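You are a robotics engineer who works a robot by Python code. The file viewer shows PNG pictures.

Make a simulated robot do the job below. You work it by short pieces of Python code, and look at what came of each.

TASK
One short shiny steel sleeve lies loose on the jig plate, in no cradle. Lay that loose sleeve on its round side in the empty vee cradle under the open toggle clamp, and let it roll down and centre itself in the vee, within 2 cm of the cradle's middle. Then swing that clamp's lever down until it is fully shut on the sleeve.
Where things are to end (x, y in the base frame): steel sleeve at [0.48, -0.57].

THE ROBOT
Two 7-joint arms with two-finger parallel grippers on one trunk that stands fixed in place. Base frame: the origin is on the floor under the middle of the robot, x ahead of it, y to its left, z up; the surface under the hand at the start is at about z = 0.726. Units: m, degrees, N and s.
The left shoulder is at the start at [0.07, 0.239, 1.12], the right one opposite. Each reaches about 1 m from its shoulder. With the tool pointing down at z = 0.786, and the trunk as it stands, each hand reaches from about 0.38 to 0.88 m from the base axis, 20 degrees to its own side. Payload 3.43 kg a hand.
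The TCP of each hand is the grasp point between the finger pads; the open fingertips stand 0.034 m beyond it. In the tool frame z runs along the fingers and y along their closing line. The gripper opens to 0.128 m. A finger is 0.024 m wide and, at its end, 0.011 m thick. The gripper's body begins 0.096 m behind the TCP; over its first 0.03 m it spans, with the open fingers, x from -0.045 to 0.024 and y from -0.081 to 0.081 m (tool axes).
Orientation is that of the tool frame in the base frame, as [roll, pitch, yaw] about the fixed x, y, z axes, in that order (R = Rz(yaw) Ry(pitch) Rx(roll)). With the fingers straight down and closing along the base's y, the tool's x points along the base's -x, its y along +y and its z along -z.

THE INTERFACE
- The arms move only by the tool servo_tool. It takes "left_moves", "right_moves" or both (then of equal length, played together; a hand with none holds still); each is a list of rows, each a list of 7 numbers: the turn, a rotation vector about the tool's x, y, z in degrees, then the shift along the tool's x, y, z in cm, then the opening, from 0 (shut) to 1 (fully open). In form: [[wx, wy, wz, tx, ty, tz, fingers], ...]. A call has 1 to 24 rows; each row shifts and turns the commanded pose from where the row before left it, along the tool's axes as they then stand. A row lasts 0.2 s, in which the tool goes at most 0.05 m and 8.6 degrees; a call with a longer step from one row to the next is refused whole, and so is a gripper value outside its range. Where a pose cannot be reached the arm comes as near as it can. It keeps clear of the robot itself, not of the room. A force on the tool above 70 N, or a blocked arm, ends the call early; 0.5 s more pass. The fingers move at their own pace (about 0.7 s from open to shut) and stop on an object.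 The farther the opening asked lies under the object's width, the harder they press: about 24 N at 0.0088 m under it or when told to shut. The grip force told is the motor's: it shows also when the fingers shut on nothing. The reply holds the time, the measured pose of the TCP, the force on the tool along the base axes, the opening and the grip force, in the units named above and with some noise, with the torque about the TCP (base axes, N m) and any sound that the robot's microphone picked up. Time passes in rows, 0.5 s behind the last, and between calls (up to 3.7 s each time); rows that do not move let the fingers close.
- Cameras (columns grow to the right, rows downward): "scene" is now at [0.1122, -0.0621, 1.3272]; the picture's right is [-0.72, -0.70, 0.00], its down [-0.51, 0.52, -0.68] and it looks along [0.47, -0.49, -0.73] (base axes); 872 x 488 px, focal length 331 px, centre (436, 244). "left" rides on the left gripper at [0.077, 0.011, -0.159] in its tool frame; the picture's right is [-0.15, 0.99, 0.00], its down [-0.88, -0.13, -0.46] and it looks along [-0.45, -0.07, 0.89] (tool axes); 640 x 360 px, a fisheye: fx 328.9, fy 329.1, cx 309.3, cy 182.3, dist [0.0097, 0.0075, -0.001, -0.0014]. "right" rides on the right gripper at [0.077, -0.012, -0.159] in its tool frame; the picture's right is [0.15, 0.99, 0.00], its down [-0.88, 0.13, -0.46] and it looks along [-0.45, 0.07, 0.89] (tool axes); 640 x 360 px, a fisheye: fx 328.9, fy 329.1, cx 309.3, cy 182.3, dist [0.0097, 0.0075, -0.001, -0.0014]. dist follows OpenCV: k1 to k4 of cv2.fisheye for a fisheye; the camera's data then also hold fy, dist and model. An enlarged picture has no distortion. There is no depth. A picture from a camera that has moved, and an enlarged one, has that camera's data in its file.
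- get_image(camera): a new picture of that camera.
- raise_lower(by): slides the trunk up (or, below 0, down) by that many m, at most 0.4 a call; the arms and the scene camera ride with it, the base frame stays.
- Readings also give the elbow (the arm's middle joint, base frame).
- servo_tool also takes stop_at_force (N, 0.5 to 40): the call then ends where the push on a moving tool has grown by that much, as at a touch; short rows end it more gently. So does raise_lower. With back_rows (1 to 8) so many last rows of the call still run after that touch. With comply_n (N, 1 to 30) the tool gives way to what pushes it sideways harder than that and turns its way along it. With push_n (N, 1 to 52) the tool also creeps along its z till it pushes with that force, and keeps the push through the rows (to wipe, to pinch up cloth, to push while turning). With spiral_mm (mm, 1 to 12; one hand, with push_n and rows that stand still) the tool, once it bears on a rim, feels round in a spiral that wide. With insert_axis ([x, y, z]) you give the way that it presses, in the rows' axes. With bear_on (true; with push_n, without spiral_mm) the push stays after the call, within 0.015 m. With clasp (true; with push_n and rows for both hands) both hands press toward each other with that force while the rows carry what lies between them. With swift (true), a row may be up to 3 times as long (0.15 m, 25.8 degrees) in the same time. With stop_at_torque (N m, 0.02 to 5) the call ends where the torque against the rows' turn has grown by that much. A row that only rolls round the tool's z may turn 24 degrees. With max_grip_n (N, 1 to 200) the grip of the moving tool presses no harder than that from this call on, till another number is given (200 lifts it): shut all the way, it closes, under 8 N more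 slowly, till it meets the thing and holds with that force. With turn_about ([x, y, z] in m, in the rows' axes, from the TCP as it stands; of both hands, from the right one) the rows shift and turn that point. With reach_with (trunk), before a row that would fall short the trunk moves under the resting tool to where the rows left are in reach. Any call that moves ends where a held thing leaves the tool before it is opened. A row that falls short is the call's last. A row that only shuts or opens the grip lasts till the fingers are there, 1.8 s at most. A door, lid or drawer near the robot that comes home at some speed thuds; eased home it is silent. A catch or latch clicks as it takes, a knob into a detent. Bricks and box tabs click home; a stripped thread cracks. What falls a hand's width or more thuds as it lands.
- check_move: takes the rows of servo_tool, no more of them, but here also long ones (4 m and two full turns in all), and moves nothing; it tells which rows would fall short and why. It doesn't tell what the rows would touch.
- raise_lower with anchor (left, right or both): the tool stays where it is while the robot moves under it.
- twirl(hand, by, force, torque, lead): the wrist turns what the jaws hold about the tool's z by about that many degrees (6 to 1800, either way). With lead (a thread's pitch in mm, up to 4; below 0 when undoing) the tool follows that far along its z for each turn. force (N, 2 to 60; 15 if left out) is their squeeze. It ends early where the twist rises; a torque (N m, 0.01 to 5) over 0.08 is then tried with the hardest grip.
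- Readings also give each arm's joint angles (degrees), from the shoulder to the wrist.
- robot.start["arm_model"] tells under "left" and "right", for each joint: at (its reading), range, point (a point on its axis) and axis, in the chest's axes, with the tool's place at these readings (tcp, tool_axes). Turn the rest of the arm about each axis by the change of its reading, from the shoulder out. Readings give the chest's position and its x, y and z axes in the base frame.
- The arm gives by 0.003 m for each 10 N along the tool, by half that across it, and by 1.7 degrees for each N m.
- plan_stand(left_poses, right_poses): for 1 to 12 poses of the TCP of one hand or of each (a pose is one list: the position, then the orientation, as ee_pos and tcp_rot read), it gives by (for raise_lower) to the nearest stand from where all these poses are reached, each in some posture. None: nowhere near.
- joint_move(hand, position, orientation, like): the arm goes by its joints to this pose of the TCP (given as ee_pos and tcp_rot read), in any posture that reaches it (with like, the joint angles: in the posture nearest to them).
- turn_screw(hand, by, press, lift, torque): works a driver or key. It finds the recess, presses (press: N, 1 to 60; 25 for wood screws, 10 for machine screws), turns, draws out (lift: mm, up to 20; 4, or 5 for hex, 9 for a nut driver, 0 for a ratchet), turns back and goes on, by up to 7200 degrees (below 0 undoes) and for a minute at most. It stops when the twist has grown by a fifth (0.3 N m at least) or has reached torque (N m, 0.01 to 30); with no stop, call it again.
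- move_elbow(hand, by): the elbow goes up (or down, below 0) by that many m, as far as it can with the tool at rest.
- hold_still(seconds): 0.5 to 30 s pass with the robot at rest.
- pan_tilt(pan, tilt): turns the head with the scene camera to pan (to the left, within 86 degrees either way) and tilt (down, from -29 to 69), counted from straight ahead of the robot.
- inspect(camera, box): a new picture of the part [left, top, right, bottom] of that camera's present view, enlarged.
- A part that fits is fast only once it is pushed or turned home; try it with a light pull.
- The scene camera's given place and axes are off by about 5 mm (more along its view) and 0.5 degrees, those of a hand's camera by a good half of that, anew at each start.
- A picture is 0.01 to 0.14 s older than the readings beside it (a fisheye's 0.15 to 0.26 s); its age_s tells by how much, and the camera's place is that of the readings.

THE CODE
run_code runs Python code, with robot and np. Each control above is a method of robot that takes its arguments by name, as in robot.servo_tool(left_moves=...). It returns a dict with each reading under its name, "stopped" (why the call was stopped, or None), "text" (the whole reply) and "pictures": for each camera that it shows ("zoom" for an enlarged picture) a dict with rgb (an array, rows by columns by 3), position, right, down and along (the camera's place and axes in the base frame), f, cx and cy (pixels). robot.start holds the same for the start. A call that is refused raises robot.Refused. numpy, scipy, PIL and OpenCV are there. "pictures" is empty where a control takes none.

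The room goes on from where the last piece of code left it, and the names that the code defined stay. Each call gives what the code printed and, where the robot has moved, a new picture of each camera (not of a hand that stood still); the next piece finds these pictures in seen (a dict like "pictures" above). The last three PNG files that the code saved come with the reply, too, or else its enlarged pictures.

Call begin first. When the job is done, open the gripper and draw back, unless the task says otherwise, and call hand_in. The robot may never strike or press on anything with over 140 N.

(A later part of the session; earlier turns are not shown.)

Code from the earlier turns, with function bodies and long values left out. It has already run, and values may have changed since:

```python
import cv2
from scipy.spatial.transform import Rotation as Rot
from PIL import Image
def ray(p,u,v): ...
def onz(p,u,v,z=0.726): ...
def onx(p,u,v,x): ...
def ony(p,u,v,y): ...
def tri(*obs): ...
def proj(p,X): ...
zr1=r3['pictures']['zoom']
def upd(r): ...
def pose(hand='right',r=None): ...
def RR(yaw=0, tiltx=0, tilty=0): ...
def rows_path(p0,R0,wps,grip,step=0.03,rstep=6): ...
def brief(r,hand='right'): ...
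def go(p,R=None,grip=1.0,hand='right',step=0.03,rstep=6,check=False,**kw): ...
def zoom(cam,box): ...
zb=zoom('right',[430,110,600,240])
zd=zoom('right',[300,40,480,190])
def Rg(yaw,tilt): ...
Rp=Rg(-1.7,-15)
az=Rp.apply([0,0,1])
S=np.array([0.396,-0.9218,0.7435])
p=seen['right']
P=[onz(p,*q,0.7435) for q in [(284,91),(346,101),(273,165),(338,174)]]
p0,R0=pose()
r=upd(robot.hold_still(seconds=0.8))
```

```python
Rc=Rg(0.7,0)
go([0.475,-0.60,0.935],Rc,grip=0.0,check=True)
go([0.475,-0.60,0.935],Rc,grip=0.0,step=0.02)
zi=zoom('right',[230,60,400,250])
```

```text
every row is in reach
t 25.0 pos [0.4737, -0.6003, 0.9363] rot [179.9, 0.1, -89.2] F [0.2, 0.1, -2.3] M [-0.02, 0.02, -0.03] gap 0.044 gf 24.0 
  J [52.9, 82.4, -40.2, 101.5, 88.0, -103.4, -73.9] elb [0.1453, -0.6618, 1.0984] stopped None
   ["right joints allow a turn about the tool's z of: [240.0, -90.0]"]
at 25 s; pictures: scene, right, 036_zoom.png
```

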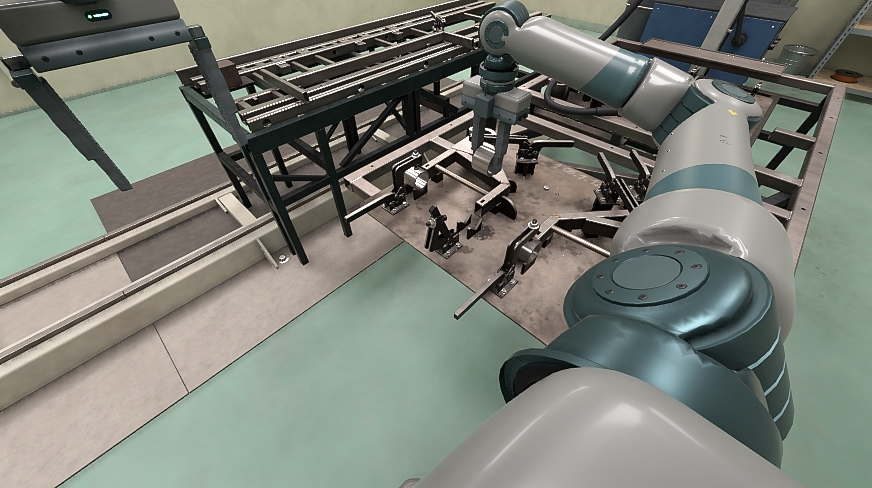

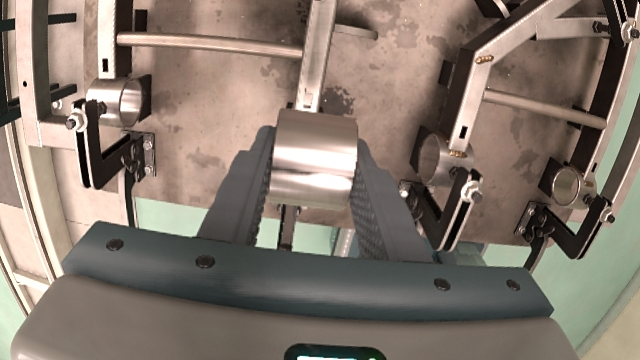

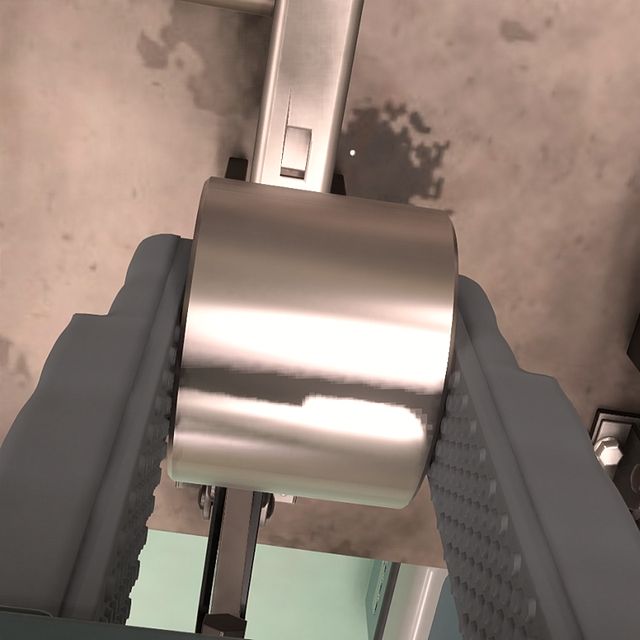

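```python
def sleeve_in_tool(z,top,bot,r=0.0286):
    p,R=pose()
    o=R.inv().apply(np.array(z['position'])-p)
    def ang(qs):
        a=[]
        for q in qs:
            d=R.inv().apply(ray(z,*q)[1]); a.append(np.arctan2(d[0],d[2]))
        return a
    a1,a2=ang(top),ang(bot); print(np.degrees(a1),np.degrees(a2))
    a1,a2=np.mean(a1),np.mean(a2)
    D=r/np.sin(abs(a1-a2)/2); m=(a1+a2)/2
    return o,np.array([o[0]+D*np.sin(m),0,o[2]+D*np.cos(m)])
print(sleeve_in_tool(zi,[(212,177),(445,211)],[(172,480),(405,509)]))
print('tube edges',onz(zi,248,180,0.793),onz(zi,333,190,0.793),onz(zi,275,0,0.793),onz(zi,362,0,0.793))
print('vee outer ends',onz(zi,239,158,0.72),onz(zi,338,174,0.72))
print('hole',tri((zi,296,153),(zd,163,409)))
print('speck',tri((zi,352,153),(zd,183,311),(zr1,118,213),(zb,27,249)))
for z in (0.79,0.793,0.796): print(z,'tube end',onz(zd,192,440,z),onz(zd,202,385,z), onz(zr1,63,286,z))
print('tube near top',tri((zd,202,385),(zr1,62,283)))
print('tube near bot',tri((zd,197,354),(zr1,95,261)))
```

```text
[-14.7053 -14.7149] [-31.2068 -31.1925]
(array([ 0.0772, -0.0115, -0.1585]), array([-0.0006,  0.    ,  0.0252]))
tube edges [ 0.4886 -0.5985  0.793 ] [ 0.4637 -0.5995  0.793 ] [ 0.4881 -0.6481  0.793 ] [ 0.465  -0.6518  0.793 ]
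vee outer ends [ 0.4934 -0.5867  0.72  ] [ 0.4574 -0.5867  0.72  ]
hole (array([ 0.4762, -0.6057,  0.7894]), [0.0019, 0.0019])
speck (array([ 0.4532, -0.5942,  0.7212]), [0.0012, 0.002, 0.0008, 0.0006])
0.79 tube end [ 0.4871 -0.5902  0.79  ] [ 0.4649 -0.5912  0.79  ] [ 0.4656 -0.5936  0.79  ]
0.793 tube end [ 0.4861 -0.5908  0.793 ] [ 0.464  -0.5919  0.793 ] [ 0.4646 -0.5925  0.793 ]
0.796 tube end [ 0.4851 -0.5915  0.796 ] [ 0.4632 -0.5925  0.796 ] [ 0.4636 -0.5914  0.796 ]
tube near top (array([ 0.4633, -0.5922,  0.7946]), [0.0003, 0.0003])
tube near bot (array([ 0.461 , -0.5904,  0.7643]), [0.0012, 0.0012])
at 25 s; pictures: none, as the robot has not moved
```

```python
go([0.4753,-0.565,0.90],Rc,grip=0.0,step=0.015)
go([0.4753,-0.559,0.84],Rc,grip=0.0,step=0.01,stop_at_force=5)
zj=zoom('right',[230,40,400,230])
zk=zoom('scene',[420,170,520,260])
```

```text
t 26.5 pos [0.4764, -0.5652, 0.8992] rot [179.9, 0.1, -89.3] F [-0.1, 0.5, -2.7] M [0.01, 0.01, 0.01] gap 0.044 gf 23.7 
  J [49.6, 81.1, -41.8, 106.4, 86.7, -99.3, -68.3] elb [0.153, -0.6582, 1.0854] stopped None
   ["right joints allow a turn about the tool's z of: [240.0, -100.0]"]
t 29.6 pos [0.4742, -0.5596, 0.841] rot [-179.9, -0.1, -89.3] F [-0.1, 0.5, -2.5] M [0.01, -0.01, 0.02] gap 0.044 gf 24.2 
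  J [43.5, 81.2, -44.6, 107.2, 83.3, -91.0, -67.4] elb [0.1463, -0.6624, 1.0779] stopped None
   ["right joints allow a turn about the tool's z of: [240.0, -100.0]"]
at 30 s; pictures: scene, right, 040_zoom.png, 041_zoom.png
```

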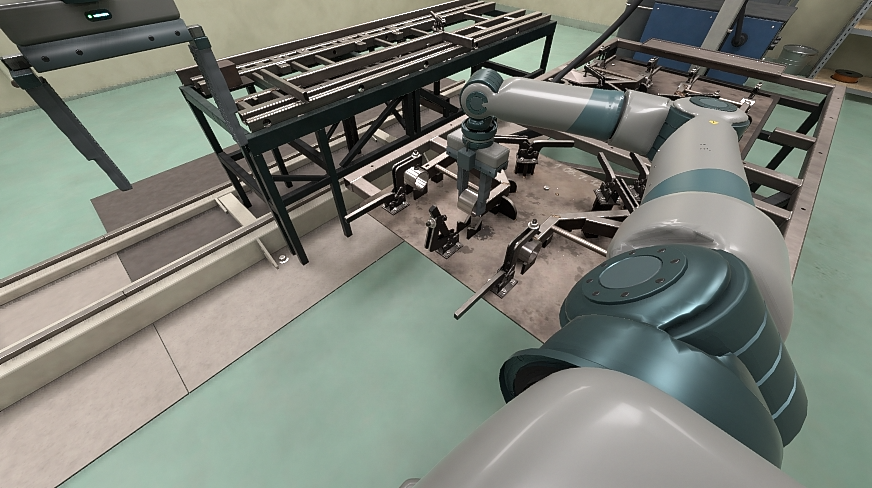

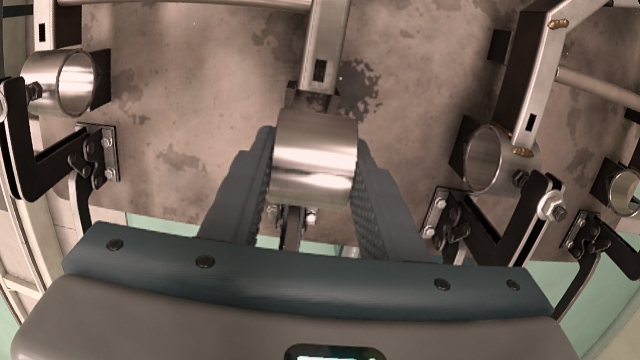

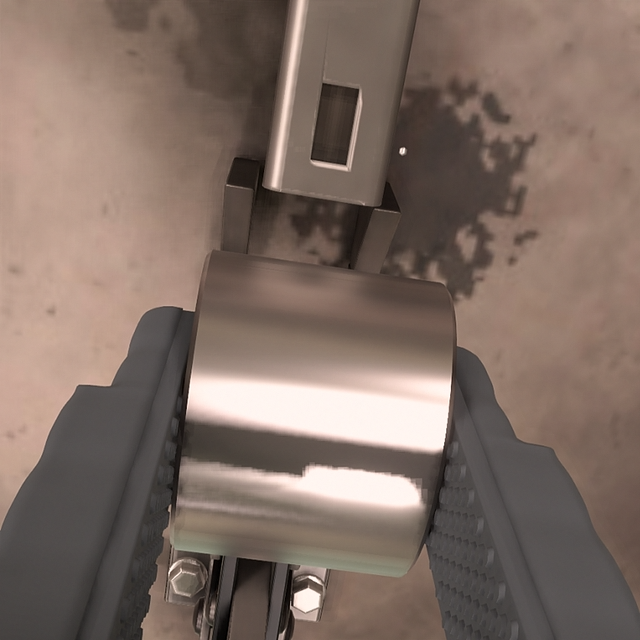

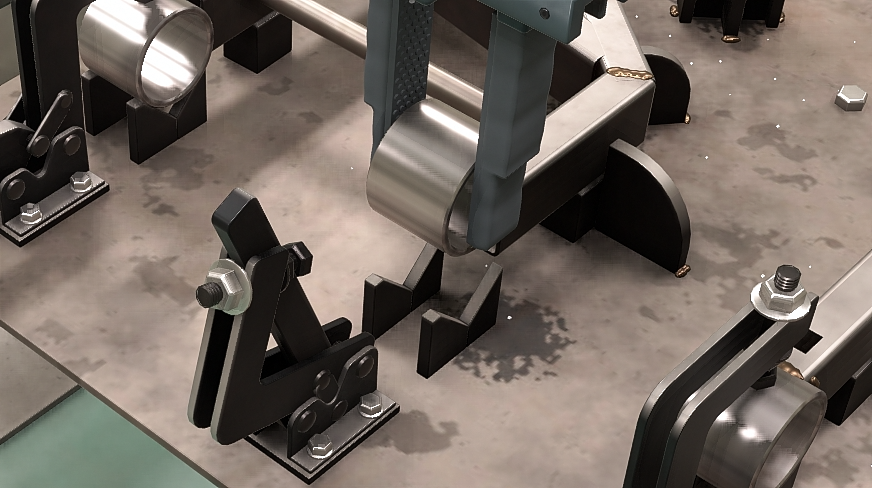

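```python
print('tube end',onz(zj,263,187,0.792),onz(zj,382,206,0.792),onz(zj,325,197,0.7946))
print('vee flats',onz(zj,240,186,0.76),onz(zj,386,210,0.76))
print('vee plates outer', onz(zj,226,184,0.76),onz(zj,400,212,0.76))
P=[onz(zj,*q,0.815) for q in [(210,250),(449,284),(172,548),(408,577)]]; print(np.mean(P,0),P)
print('bolts',onz(zj,188,578,0.733),onz(zj,308,594,0.733))
```

```text
tube end [ 0.4892 -0.5952  0.792 ] [ 0.4653 -0.5953  0.792 ] [ 0.4769 -0.5957  0.7946]
vee flats [ 0.4945 -0.5884  0.76  ] [ 0.4606 -0.5884  0.76  ]
vee plates outer [ 0.4977 -0.5883  0.76  ] [ 0.4573 -0.5885  0.76  ]
[ 0.4736 -0.5559  0.815 ] [array([ 0.4969, -0.5871,  0.815 ]), array([ 0.4529, -0.5879,  0.815 ]), array([ 0.4972, -0.5239,  0.815 ]), array([ 0.4473, -0.5248,  0.815 ])]
bolts [ 0.4953 -0.4647  0.733 ] [ 0.4582 -0.4648  0.733 ]
at 30 s; pictures: none, as the robot has not moved
```

```python
go([0.4765,-0.5605,0.822],Rc,grip=0.0,step=0.005,stop_at_force=4)
p0,_=pose()
go([0.4765,-0.5605,0.795],Rc,grip=0.0,step=0.0015,stop_at_force=3)
r=upd(robot.hold_still(seconds=0.6)); brief(r)
zj=zoom('right',[230,40,400,230])
zk=zoom('scene',[420,170,520,260])
```

```text
t 30.9 pos [0.4773, -0.5605, 0.8209] rot [-179.9, -0.1, -89.3] F [0.5, -0.6, -2.0] M [-0.01, -0.01, -0.02] gap 0.044 gf 24.2 
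  J [42.1, 80.4, -45.3, 106.3, 82.0, -89.1, -67.8] elb [0.1509, -0.6566, 1.0681] stopped None
   ["right joints allow a turn about the tool's z of: [240.0, -100.0]"]
t 34.7 pos [0.4762, -0.5601, 0.8021] rot [-179.8, -0.1, -89.3] F [0.3, 0.5, -0.9] M [0.02, 0.01, 0.02] gap 0.044 gf 23.6 
  J [40.3, 80.0, -46.2, 105.7, 80.8, -86.6, -67.9] elb [0.1498, -0.656, 1.0659] stopped stopped in row 17 (right hand): the force on the tool changed by as much as was asked; the commanded pose now lies on the row's line, as far along as the tool got
   ["right joints allow a turn about the tool's z of: [240.0, -100.0]", "stopped in row 17 (right hand): the force on the tool changed by as much as was asked; the commanded pose now lies on the row's line, as far along as the tool got"]
t 35.3 pos [0.4765, -0.5599, 0.8024] rot [179.8, 0.1, -89.4] F [0.0, -2.5, 0.2] M [-0.02, -0.06, 0.0] gap 0.044 gf 23.8 
  J [40.5, 79.8, -46.1, 105.3, 81.1, -87.1, -68.0] elb [0.1527, -0.659, 1.0662] stopped None
at 35 s; pictures: scene, right, 046_zoom.png, 047_zoom.png
```

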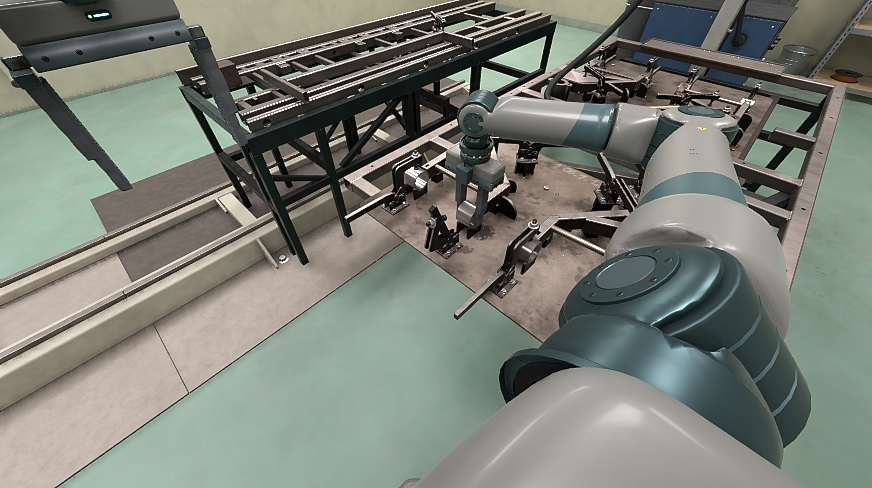

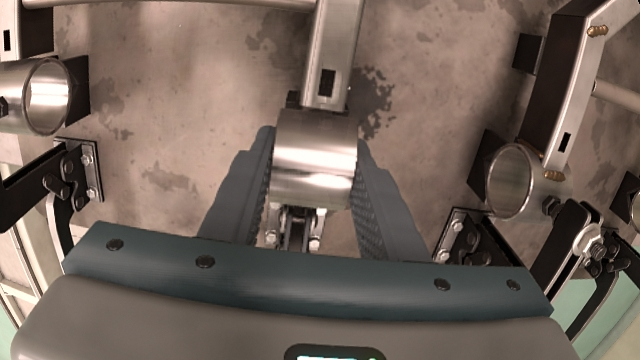

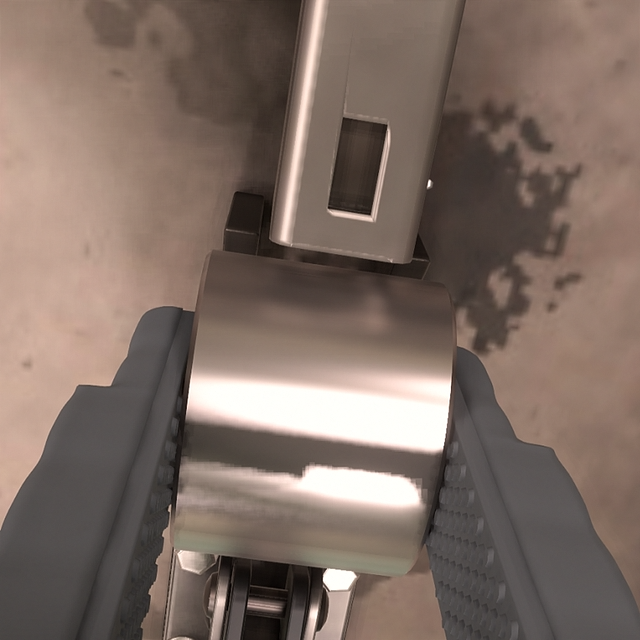

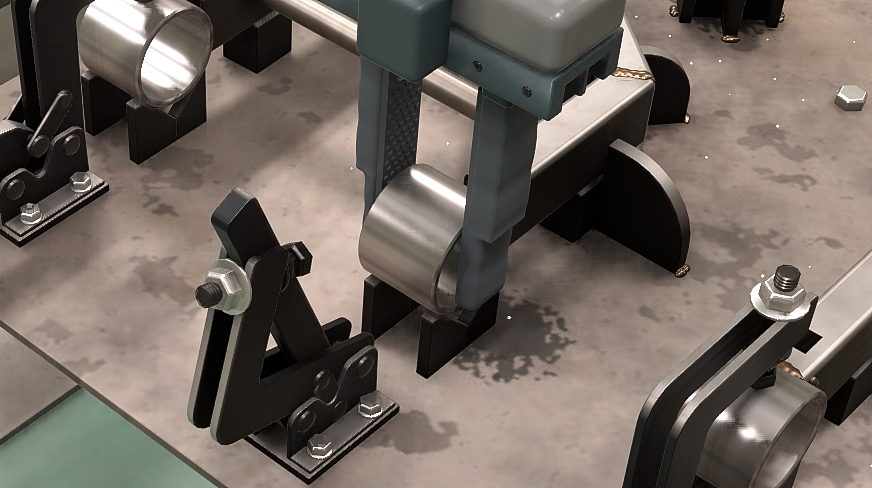

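```python
print(onz(zj,224,228,0.76),onz(zj,428,260,0.76))
r=upd(robot.servo_tool(right_moves=[[0,0,0,0,0,0,g] for g in (0.33,0.37,0.40,0.43,0.46,0.5,0.5,0.5)])); brief(r)
r=upd(robot.hold_still(seconds=1.0)); brief(r)
zj=zoom('right',[230,40,400,230])
zk=zoom('scene',[420,170,520,260])
```

```text
[ 0.497 -0.588  0.76 ] [ 0.4564 -0.5881  0.76  ]
t 37.1 pos [0.4766, -0.5596, 0.8025] rot [179.9, 0.1, -89.4] F [-0.2, -0.2, -0.2] M [0.0, -0.01, -0.02] gap 0.064 gf 0.0 
  J [40.4, 79.8, -46.1, 105.4, 81.0, -87.0, -68.0] elb [0.1506, -0.6577, 1.0629] stopped None
   ["right joints allow a turn about the tool's z of: [240.0, -100.0]"]
t 38.1 pos [0.4769, -0.5603, 0.8033] rot [179.9, 0.1, -89.4] F [0.6, 0.2, -0.3] M [0.01, -0.03, -0.02] gap 0.064 gf 0.0 
  J [40.4, 79.8, -46.1, 105.4, 81.0, -87.0, -68.0] elb [0.1506, -0.6577, 1.0629] stopped None
at 38 s; pictures: scene, right, 051_zoom.png, 052_zoom.png
```

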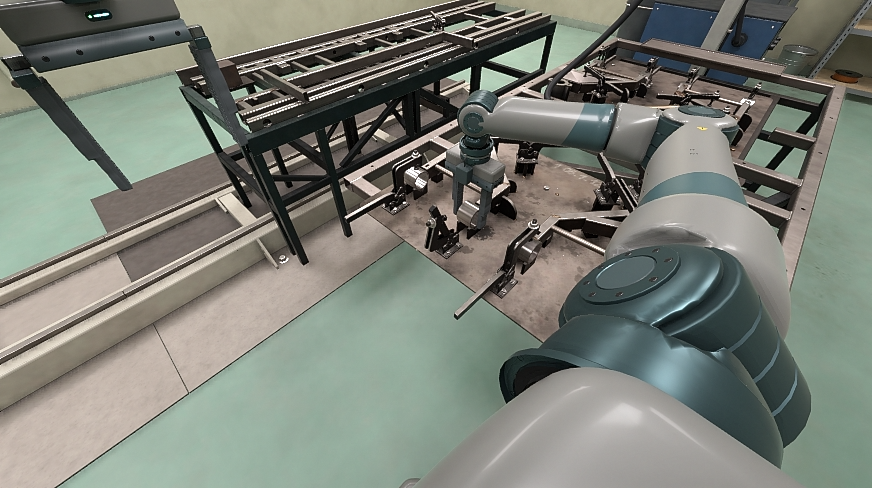

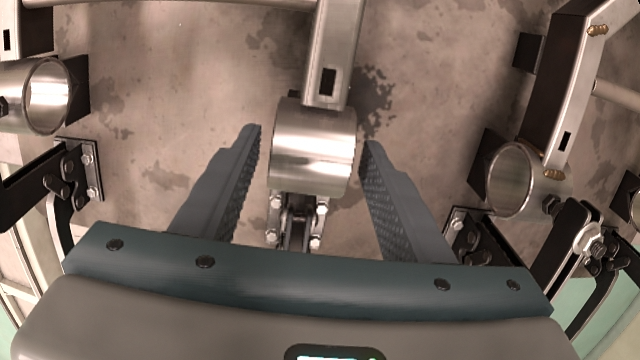

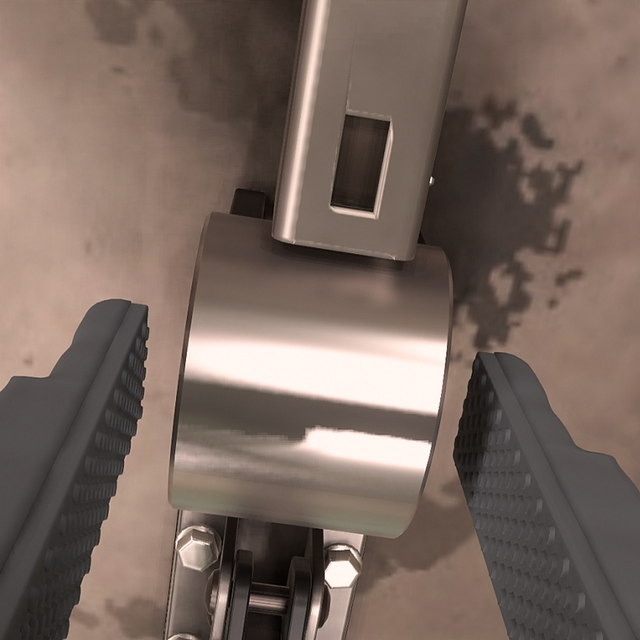

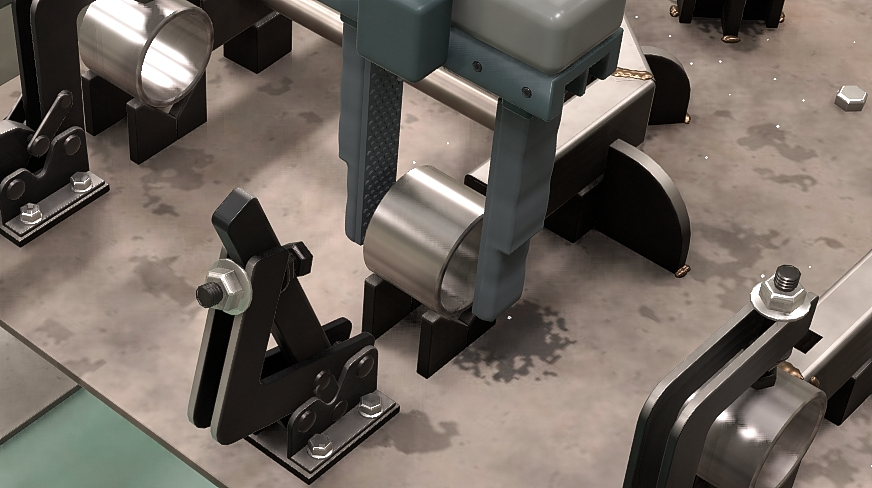

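```python
go([0.4765,-0.562,0.86],Rc,grip=0.5,step=0.012,stop_at_force=5)
go([0.4765,-0.58,0.97],Rc,grip=0.5,step=0.025)
zl=zoom('scene',[410,185,490,265])
zm=zoom('scene',[445,205,565,325])
zn=zoom('scene',[335,135,445,230])
```

```text
t 41.1 pos [0.4763, -0.5611, 0.8584] rot [179.9, 0.1, -89.4] F [0.5, 0.0, 0.2] M [0.02, 0.0, 0.0] gap 0.064 gf 0.0 
  J [44.9, 80.8, -43.0, 106.6, 84.3, -94.0, -67.9] elb [0.1525, -0.6588, 1.0794] stopped None
   ["right joints allow a turn about the tool's z of: [240.0, -100.0]"]
t 42.6 pos [0.4772, -0.5797, 0.9701] rot [-179.8, 0.0, -88.9] F [-0.2, -0.4, -0.6] M [0.0, -0.02, -0.02] gap 0.064 gf 0.2 
  J [56.0, 79.7, -36.8, 103.3, 88.4, -109.9, -70.5] elb [0.1656, -0.6564, 1.0916] stopped None
   ["right joints allow a turn about the tool's z of: [240.0, -100.0]"]
at 43 s; pictures: scene, right, 056_zoom.png, 057_zoom.png, 058_zoom.png
```

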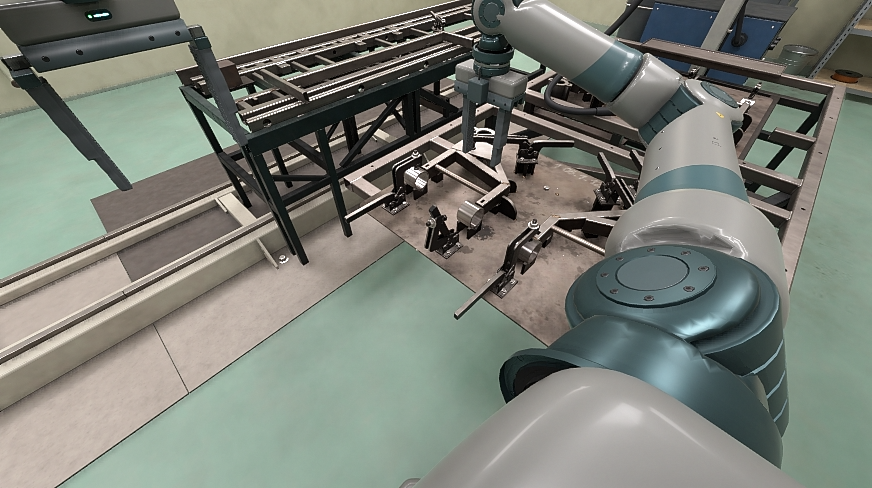

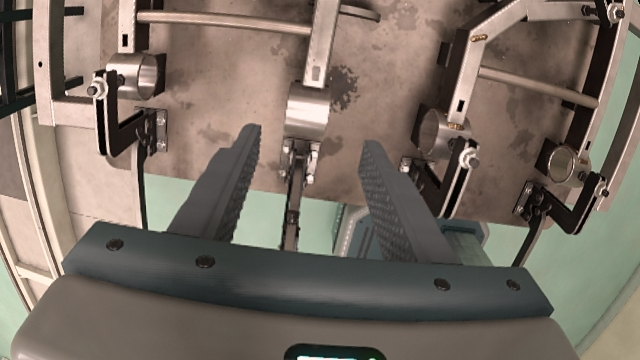

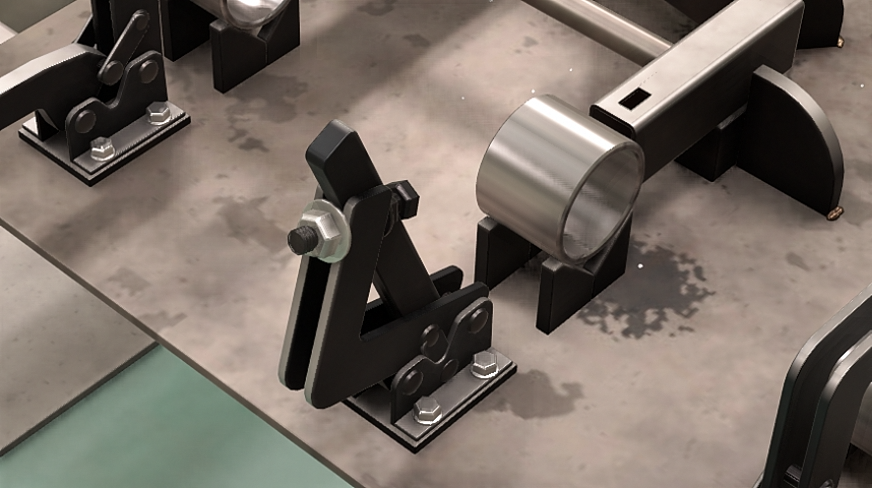

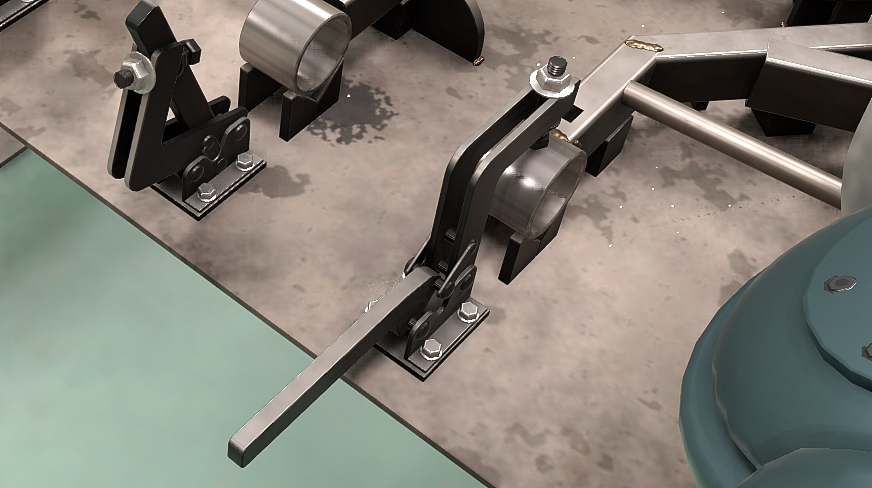

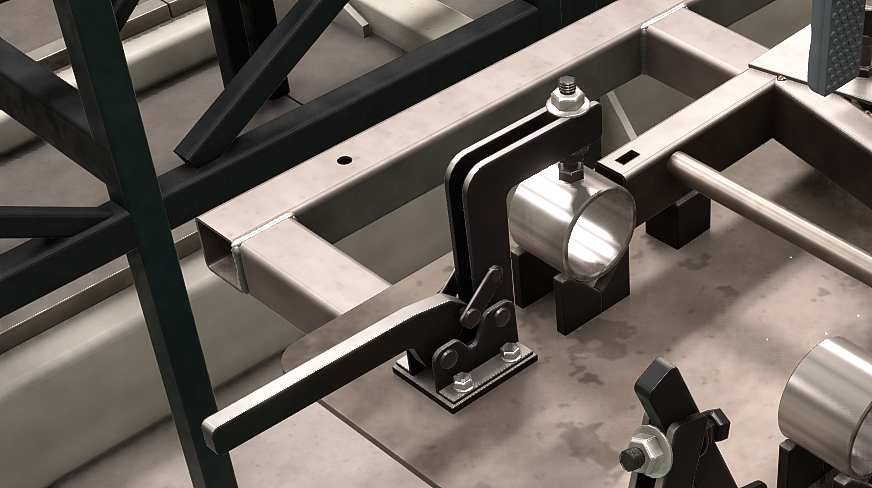

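```python
def rect(p,x,y0,y1,z0,z1,s=3000,gam=0.6):
    ys=np.linspace(y1,y0,int((y1-y0)*s)); zs=np.linspace(z1,z0,int((z1-z0)*s))
    Y,Z=np.meshgrid(ys,zs); P=np.stack([np.full_like(Y,x),Y,Z],-1)-np.array(p['position'])
    c=[P@np.array(p[k]) for k in('right','down','along')]
    u=p['cx']+p['f']*c[0]/c[2]; v=p['cy']+p['f']*c[1]/c[2]
    im=cv2.remap(p['rgb'],u.astype('f4'),v.astype('f4'),cv2.INTER_LINEAR)
    im=(255*(im/255.)**gam).astype('u1').copy()
    for y in np.arange(np.ceil(y0*50)/50,y1,0.02):
        c=int((y1-y)*s); cv2.line(im,(c,0),(c,im.shape[0]),(0,200,255),1); cv2.putText(im,'%.2f'%y,(c+2,12),0,0.4,(255,255,0),1)
    for z in np.arange(np.ceil(z0*50)/50,z1,0.02):
        c=int((z1-z)*s); cv2.line(im,(0,c),(im.shape[1],c),(0,200,255),1); cv2.putText(im,'%.2f'%z,(2,c-2),0,0.4,(255,255,0),1)
    return im
# locate the neighbour's plane from its bolts
print('nb bolts',onz(zn,511,351,0.737),onz(zn,463,380,0.737),'own',onz(zl,484,362,0.737),onz(zl,428,409,0.737))
print('nb2 bolts',onz(zm,469,309,0.737),onz(zm,432,347,0.737))
xb=onz(zn,511,351,0.737)[0]; xo=onz(zl,484,362,0.737)[0]; x2=onz(zm,469,309,0.737)[0]
Image.fromarray(rect(zl,xo+0.013,-0.61,-0.30,0.71,0.91)).save('a.png')
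Image.fromarray(rect(zn,xb+0.013,-0.61,-0.30,0.71,0.91)).save('b.png')
Image.fromarray(rect(zm,x2+0.013,-0.61,-0.30,0.71,0.91)).save('c.png')
```

```text
nb bolts [ 0.6669 -0.5096  0.737 ] [ 0.6676 -0.476   0.737 ] own [ 0.4582 -0.4964  0.737 ] [ 0.4572 -0.4622  0.737 ]
nb2 bolts [ 0.2962 -0.4989  0.737 ] [ 0.2958 -0.4643  0.737 ]
at 43 s; pictures: a.png, b.png, c.png
```

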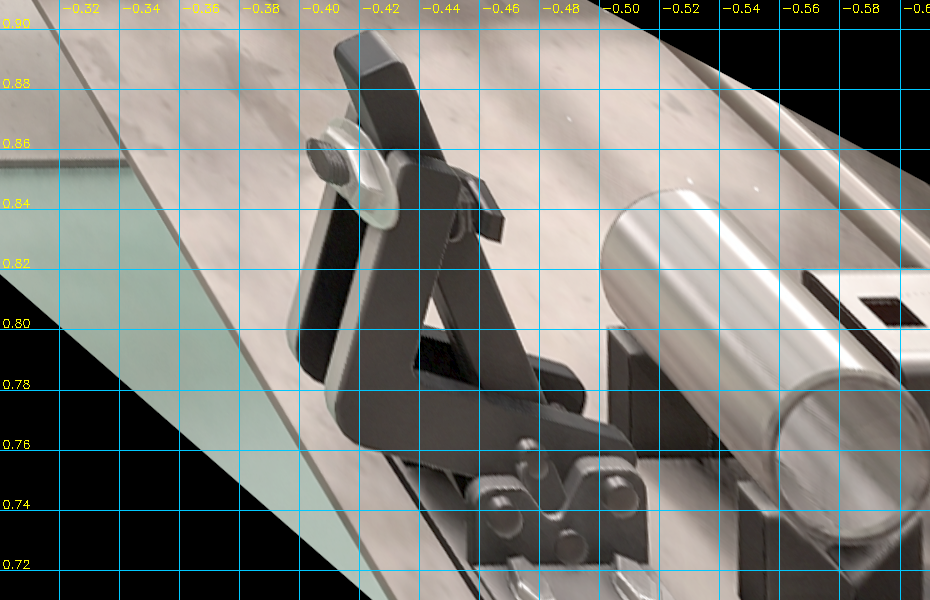

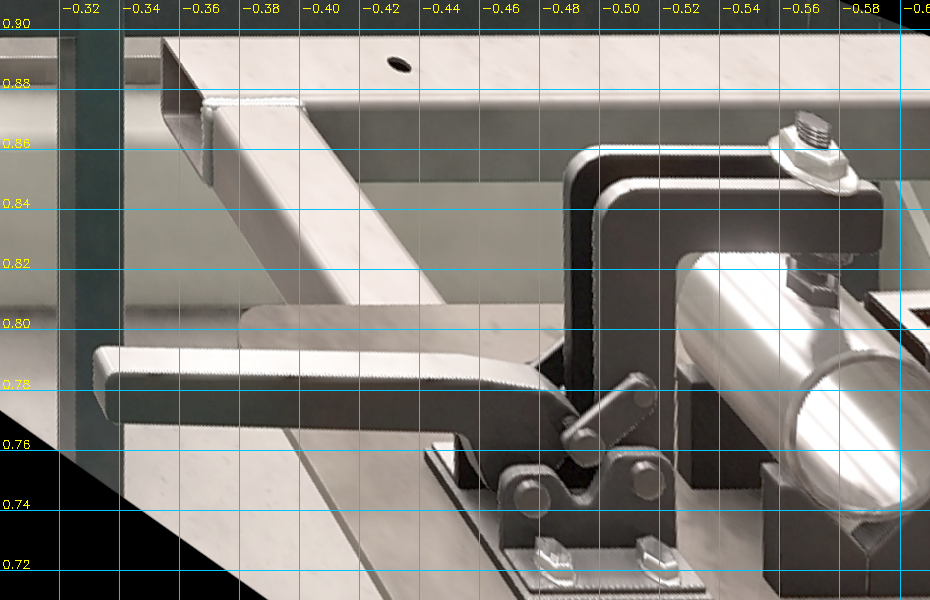

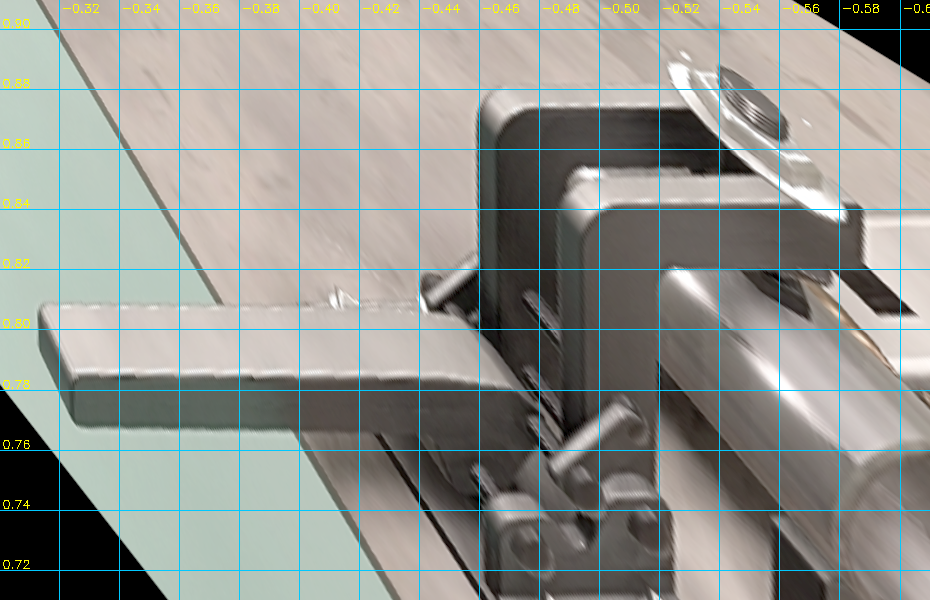

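```python
r=upd(robot.raise_lower(by=0.14)); brief(r); print(r['chest position'])
Rl=Rg(0.7,-24); al=Rl.apply([0,0,1]); print(al)
tip=np.array([0.4758,-0.4288,0.8836])
pre=tip-al*(0.034+0.04)
print(pre)
p0,R0=pose()
rows=rows_path(p0,R0,[([0.476,-0.42,1.0],Rl),(pre,Rl),(tip-al*0.022,Rl),([0.475,-0.36,0.86],Rl),([0.474,-0.318,0.795],Rl)],0.25,step=0.05,rstep=8)
print(len(rows)); print(robot.check_move(right_moves=rows)['text'])
```

```text
t 45.0 pos [0.4781, -0.5809, 1.1083] rot [-179.9, 0.0, -88.9] F [1.0, 0.5, -0.4] M [-0.02, 0.01, 0.01] gap 0.064 gf 0.1 
  J [57.1, 79.9, -38.2, 103.2, 88.7, -109.6, -70.5] elb [0.1652, -0.6595, 1.234] stopped None
[0.0048, -0.0027, 1.2638]
[ 0.005  -0.4067 -0.9135]
[ 0.4754 -0.3987  0.9512]
12
every row is in reach
at 45 s; pictures: scene, right, left
```

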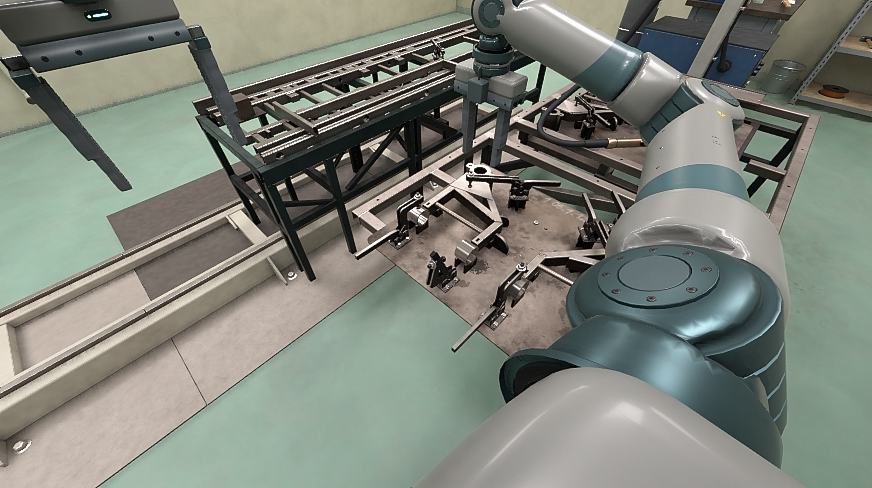

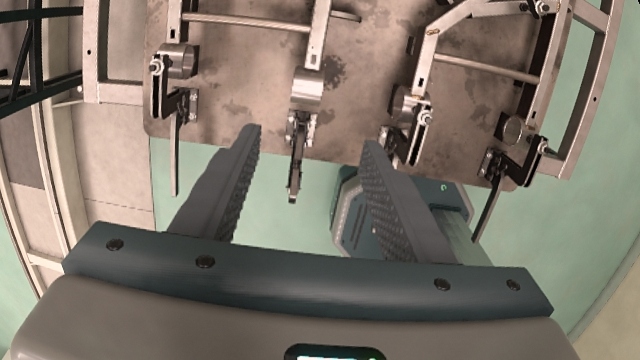

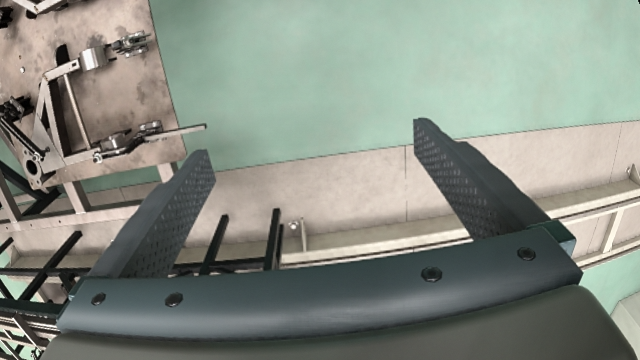

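```python
go([0.476,-0.44,1.0],Rg(0.7,-15),grip=0.25)
go(pre,Rl,grip=0.25,step=0.02)
zo=zoom('right',[240,50,380,190])
zp=zoom('scene',[400,215,500,305])
```

```text
t 46.8 pos [0.4747, -0.4402, 1.0021] rot [179.9, -15.3, -89.4] F [-0.3, -0.9, 0.2] M [0.01, 0.03, 0.01] gap 0.0321 gf 0.0 
  J [62.4, 67.7, -61.7, 124.3, 73.2, -109.7, -39.5] elb [0.2441, -0.6211, 1.1917] stopped None
   ["right joints allow a turn about the tool's z of: [210.0, -130.0]"]
t 48.2 pos [0.4765, -0.3976, 0.951] rot [-180.0, -23.7, -89.4] F [0.3, -0.3, 0.3] M [0.03, 0.0, 0.03] gap 0.0321 gf 0.0 
  J [72.5, 59.8, -84.9, 125.6, 66.5, -108.3, -26.3] elb [0.3055, -0.591, 1.1942] stopped None
   ["right joints allow a turn about the tool's z of: [200.0, -150.0]"]
at 48 s; pictures: scene, right, 065_zoom.png, 066_zoom.png
```

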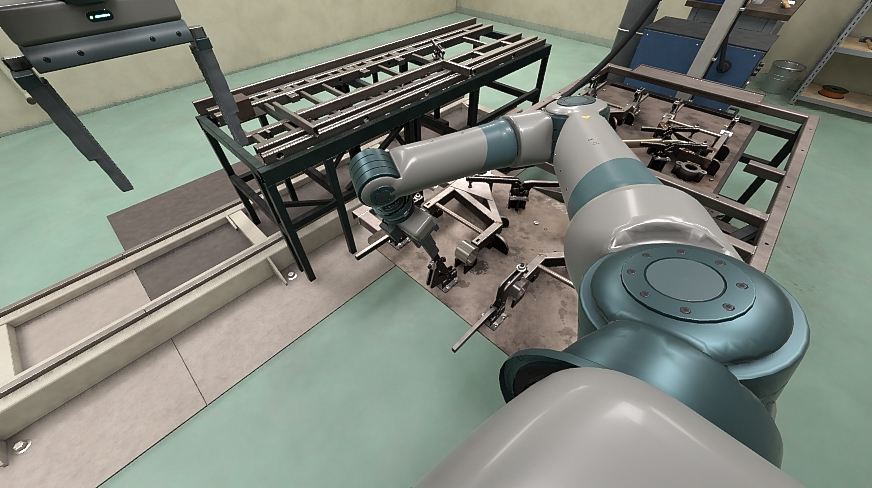

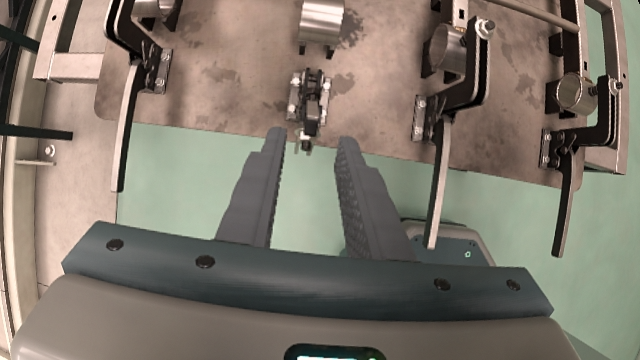

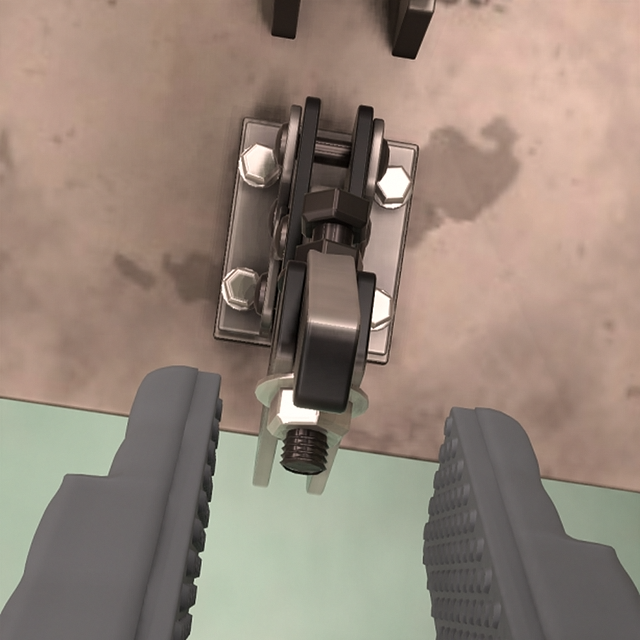

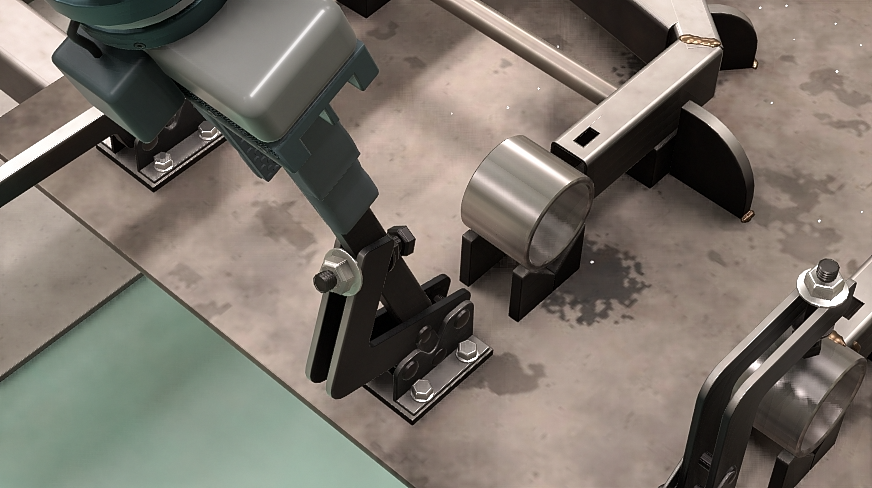

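```python
print('tip',tri((zo,327,366),(zr1,502,477),(zb,503,469)))
print('tip w scene',tri((zo,327,366),(zr1,502,477),(zb,503,469),(zl,328,146)))
print('spindle end',tri((zo,304,460),(zr1,552,436),(zp,322,283),(zl,299,240)))
print('pad',tri((zo,335,204),(zr1,396,400),(zb,342,401)))
print('boltA',tri((zo,393,186),(zd,405,358),(zr1,346,262),(zb,186,280)))
p=seen['right']
print('nb lever end',tri((p,117,190),(zn,209,432)),'nb2',tri((p,430,247),(zm,236,449)))
pp,Rq=pose()
for q in [(222,372),(452,408)]:
    o,d=ray(zo,*q); ot=Rq.inv().apply(o-pp); dt=Rq.inv().apply(d); print('fingertip in tool',ot+dt*(0.034-ot[2])/dt[2])
```

```text
tip (array([ 0.475 , -0.4299,  0.883 ]), [0.0014, 0.0009, 0.0013])
tip w scene (array([ 0.4757, -0.4292,  0.8825]), [0.0018, 0.0001, 0.0018, 0.0019])
spindle end (array([ 0.476 , -0.4136,  0.8484]), [0.0024, 0.0021, 0.0008, 0.0014])
pad (array([ 0.4751, -0.4676,  0.8338]), [0.0025, 0.0017, 0.0014])
boltA (array([ 0.456 , -0.4979,  0.7341]), [0.0023, 0.0023, 0.0008, 0.0024])
nb lever end (array([ 0.6898, -0.3414,  0.7728]), [0.0029, 0.0029]) nb2 (array([ 0.3141, -0.3274,  0.777 ]), [0.0015, 0.0015])
fingertip in tool [ 0.013 -0.016  0.034]
fingertip in tool [0.0125 0.0175 0.034 ]
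at 48 s; pictures: none, as the robot has not moved
```

```python
tip=np.array([0.4754,-0.4295,0.883]); xl=Rl.apply([1,0,0])
g0=tip-al*0.021-xl*0.0015
go(g0,Rl,grip=0.25,step=0.006,stop_at_force=4)
r=upd(robot.servo_tool(right_moves=[[0,0,0,0,0,0,0.0]]*3,max_grip_n=14)); brief(r)
r=upd(robot.hold_still(seconds=0.6)); brief(r)
zo=zoom('right',[240,70,380,210])
zp=zoom('scene',[400,215,500,305])
```

```text
t 51.0 pos [0.4757, -0.4195, 0.9011] rot [-179.8, -24.0, -89.4] F [-0.2, -0.1, -0.4] M [0.0, 0.0, -0.01] gap 0.0321 gf 0.0 
  J [67.7, 61.4, -87.2, 122.7, 60.0, -102.7, -28.7] elb [0.2871, -0.6024, 1.1796] stopped None
   ["right joints allow a turn about the tool's z of: [210.0, -150.0]"]
t 52.8 pos [0.4751, -0.4192, 0.9013] rot [-179.8, -23.8, -89.7] F [3.5, 0.7, -0.9] M [-0.08, 0.03, -0.12] gap 0.0094 gf 15.2 
  J [67.8, 61.5, -87.0, 122.3, 60.3, -102.6, -28.9] elb [0.285, -0.6015, 1.1802] stopped None
   ["right joints allow a turn about the tool's z of: [210.0, -150.0]"]
t 53.4 pos [0.4751, -0.4192, 0.9013] rot [-179.8, -23.8, -89.7] F [3.7, 1.4, -0.6] M [-0.11, 0.05, -0.11] gap 0.0094 gf 15.3 
  J [67.8, 61.5, -87.0, 122.3, 60.3, -102.6, -28.8] elb [0.285, -0.6015, 1.1802] stopped None
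at 53 s; pictures: scene, right, 071_zoom.png, 072_zoom.png
```

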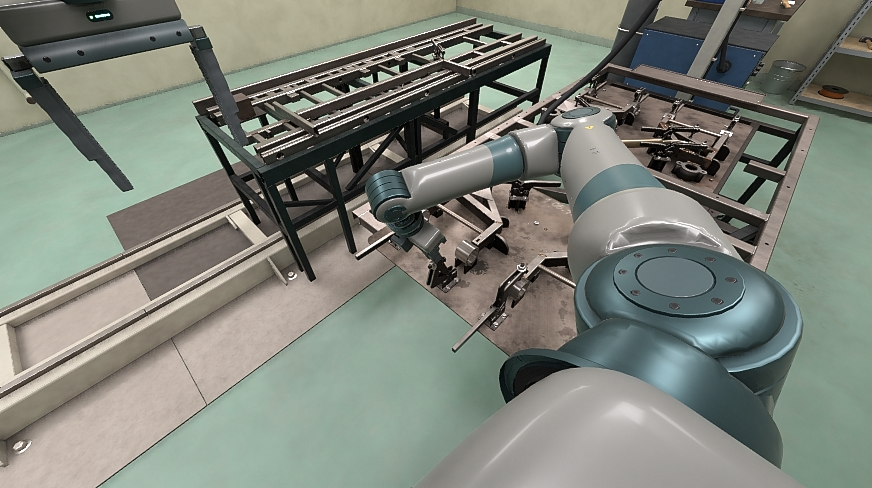

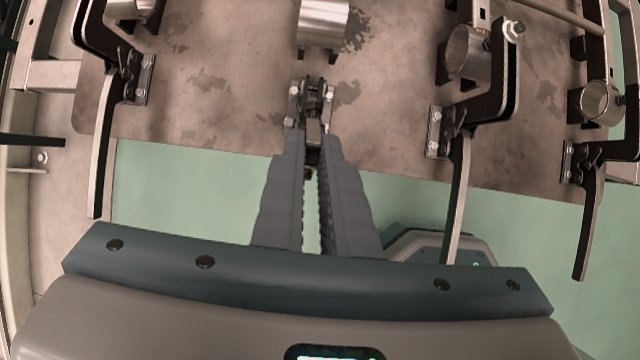

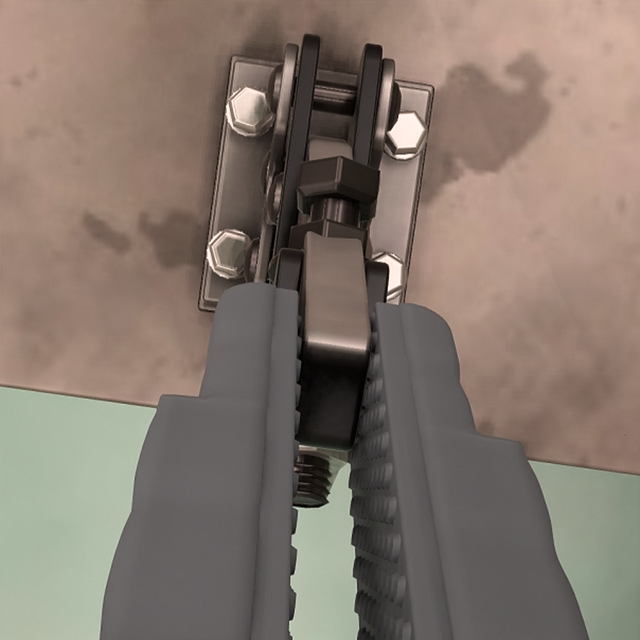

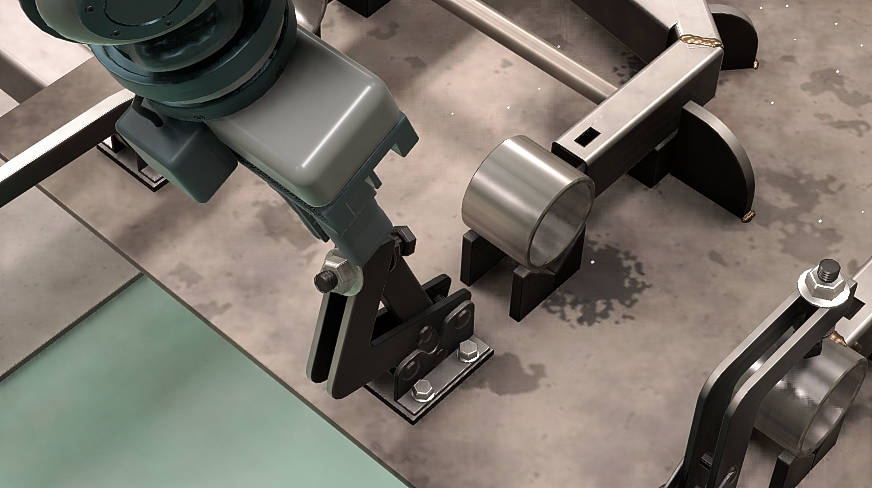

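```python
PIV=np.array([0.4762,-0.459,0.747]); AX=Rot.from_euler('z',0.7,degrees=True).apply([1,0,0])
def swing(deg,turn=0.0,n=None,grip=0.0,off=0.028,extra=np.zeros(3),**kw):
    p,R=pose(); G=p+R.apply([0,0,off]); n=n or int(np.ceil(abs(deg)/1.5))
    wps=[]
    for i in range(1,n+1):
        Q=Rot.from_rotvec(-AX*np.radians(deg*i/n)); Ri=Rot.from_rotvec(-AX*np.radians(turn*i/n))*R
        Gi=PIV+Q.apply(G-PIV)+np.array(extra)*i/n; wps.append((Gi-Ri.apply([0,0,off]),Ri))
    rows=rows_path(p,R,wps,grip,0.05,8)
    r=upd(robot.servo_tool(right_moves=rows,**kw)); brief(r)
    r=upd(robot.hold_still(seconds=0.5))
    p,R=pose(); G=p+R.apply([0,0,off]); d=G-PIV; a=np.arctan2(d[2],d[1])
    F=np.array(r['right_ft_force']); er=np.array([0,np.cos(a),np.sin(a)]); et=np.array([0,np.sin(a),-np.cos(a)])
    print('G',G,'angle %.1f r %.4f'%(np.degrees(a),np.hypot(d[1],d[2])),'Fx %.1f Fr %.1f Ft %.1f'%(F[0],F@er,F@et),'gap',r['right_finger_gap'])
    return r
swing(12,extra=[0.0004,0,0],stop_at_force=15)
zp=zoom('scene',[400,215,500,305])
```

```text
t 55.5 pos [0.4764, -0.3951, 0.8925] rot [-179.8, -24.4, -89.8] F [4.1, -3.8, 1.6] M [-0.24, 0.07, -0.17] gap 0.0095 gf 15.5 
  J [66.9, 57.9, -87.4, 122.6, 59.7, -104.5, -25.3] elb [0.3036, -0.5851, 1.1683] stopped None
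   ["right joints allow a turn about the tool's z of: [200.0, -150.0]"]
G [ 0.4766 -0.4065  0.8669] angle 66.3 r 0.1309 Fx 4.2 Fr -1.6 Ft -4.6 gap 0.0095
at 56 s; pictures: scene, right, 076_zoom.png
```

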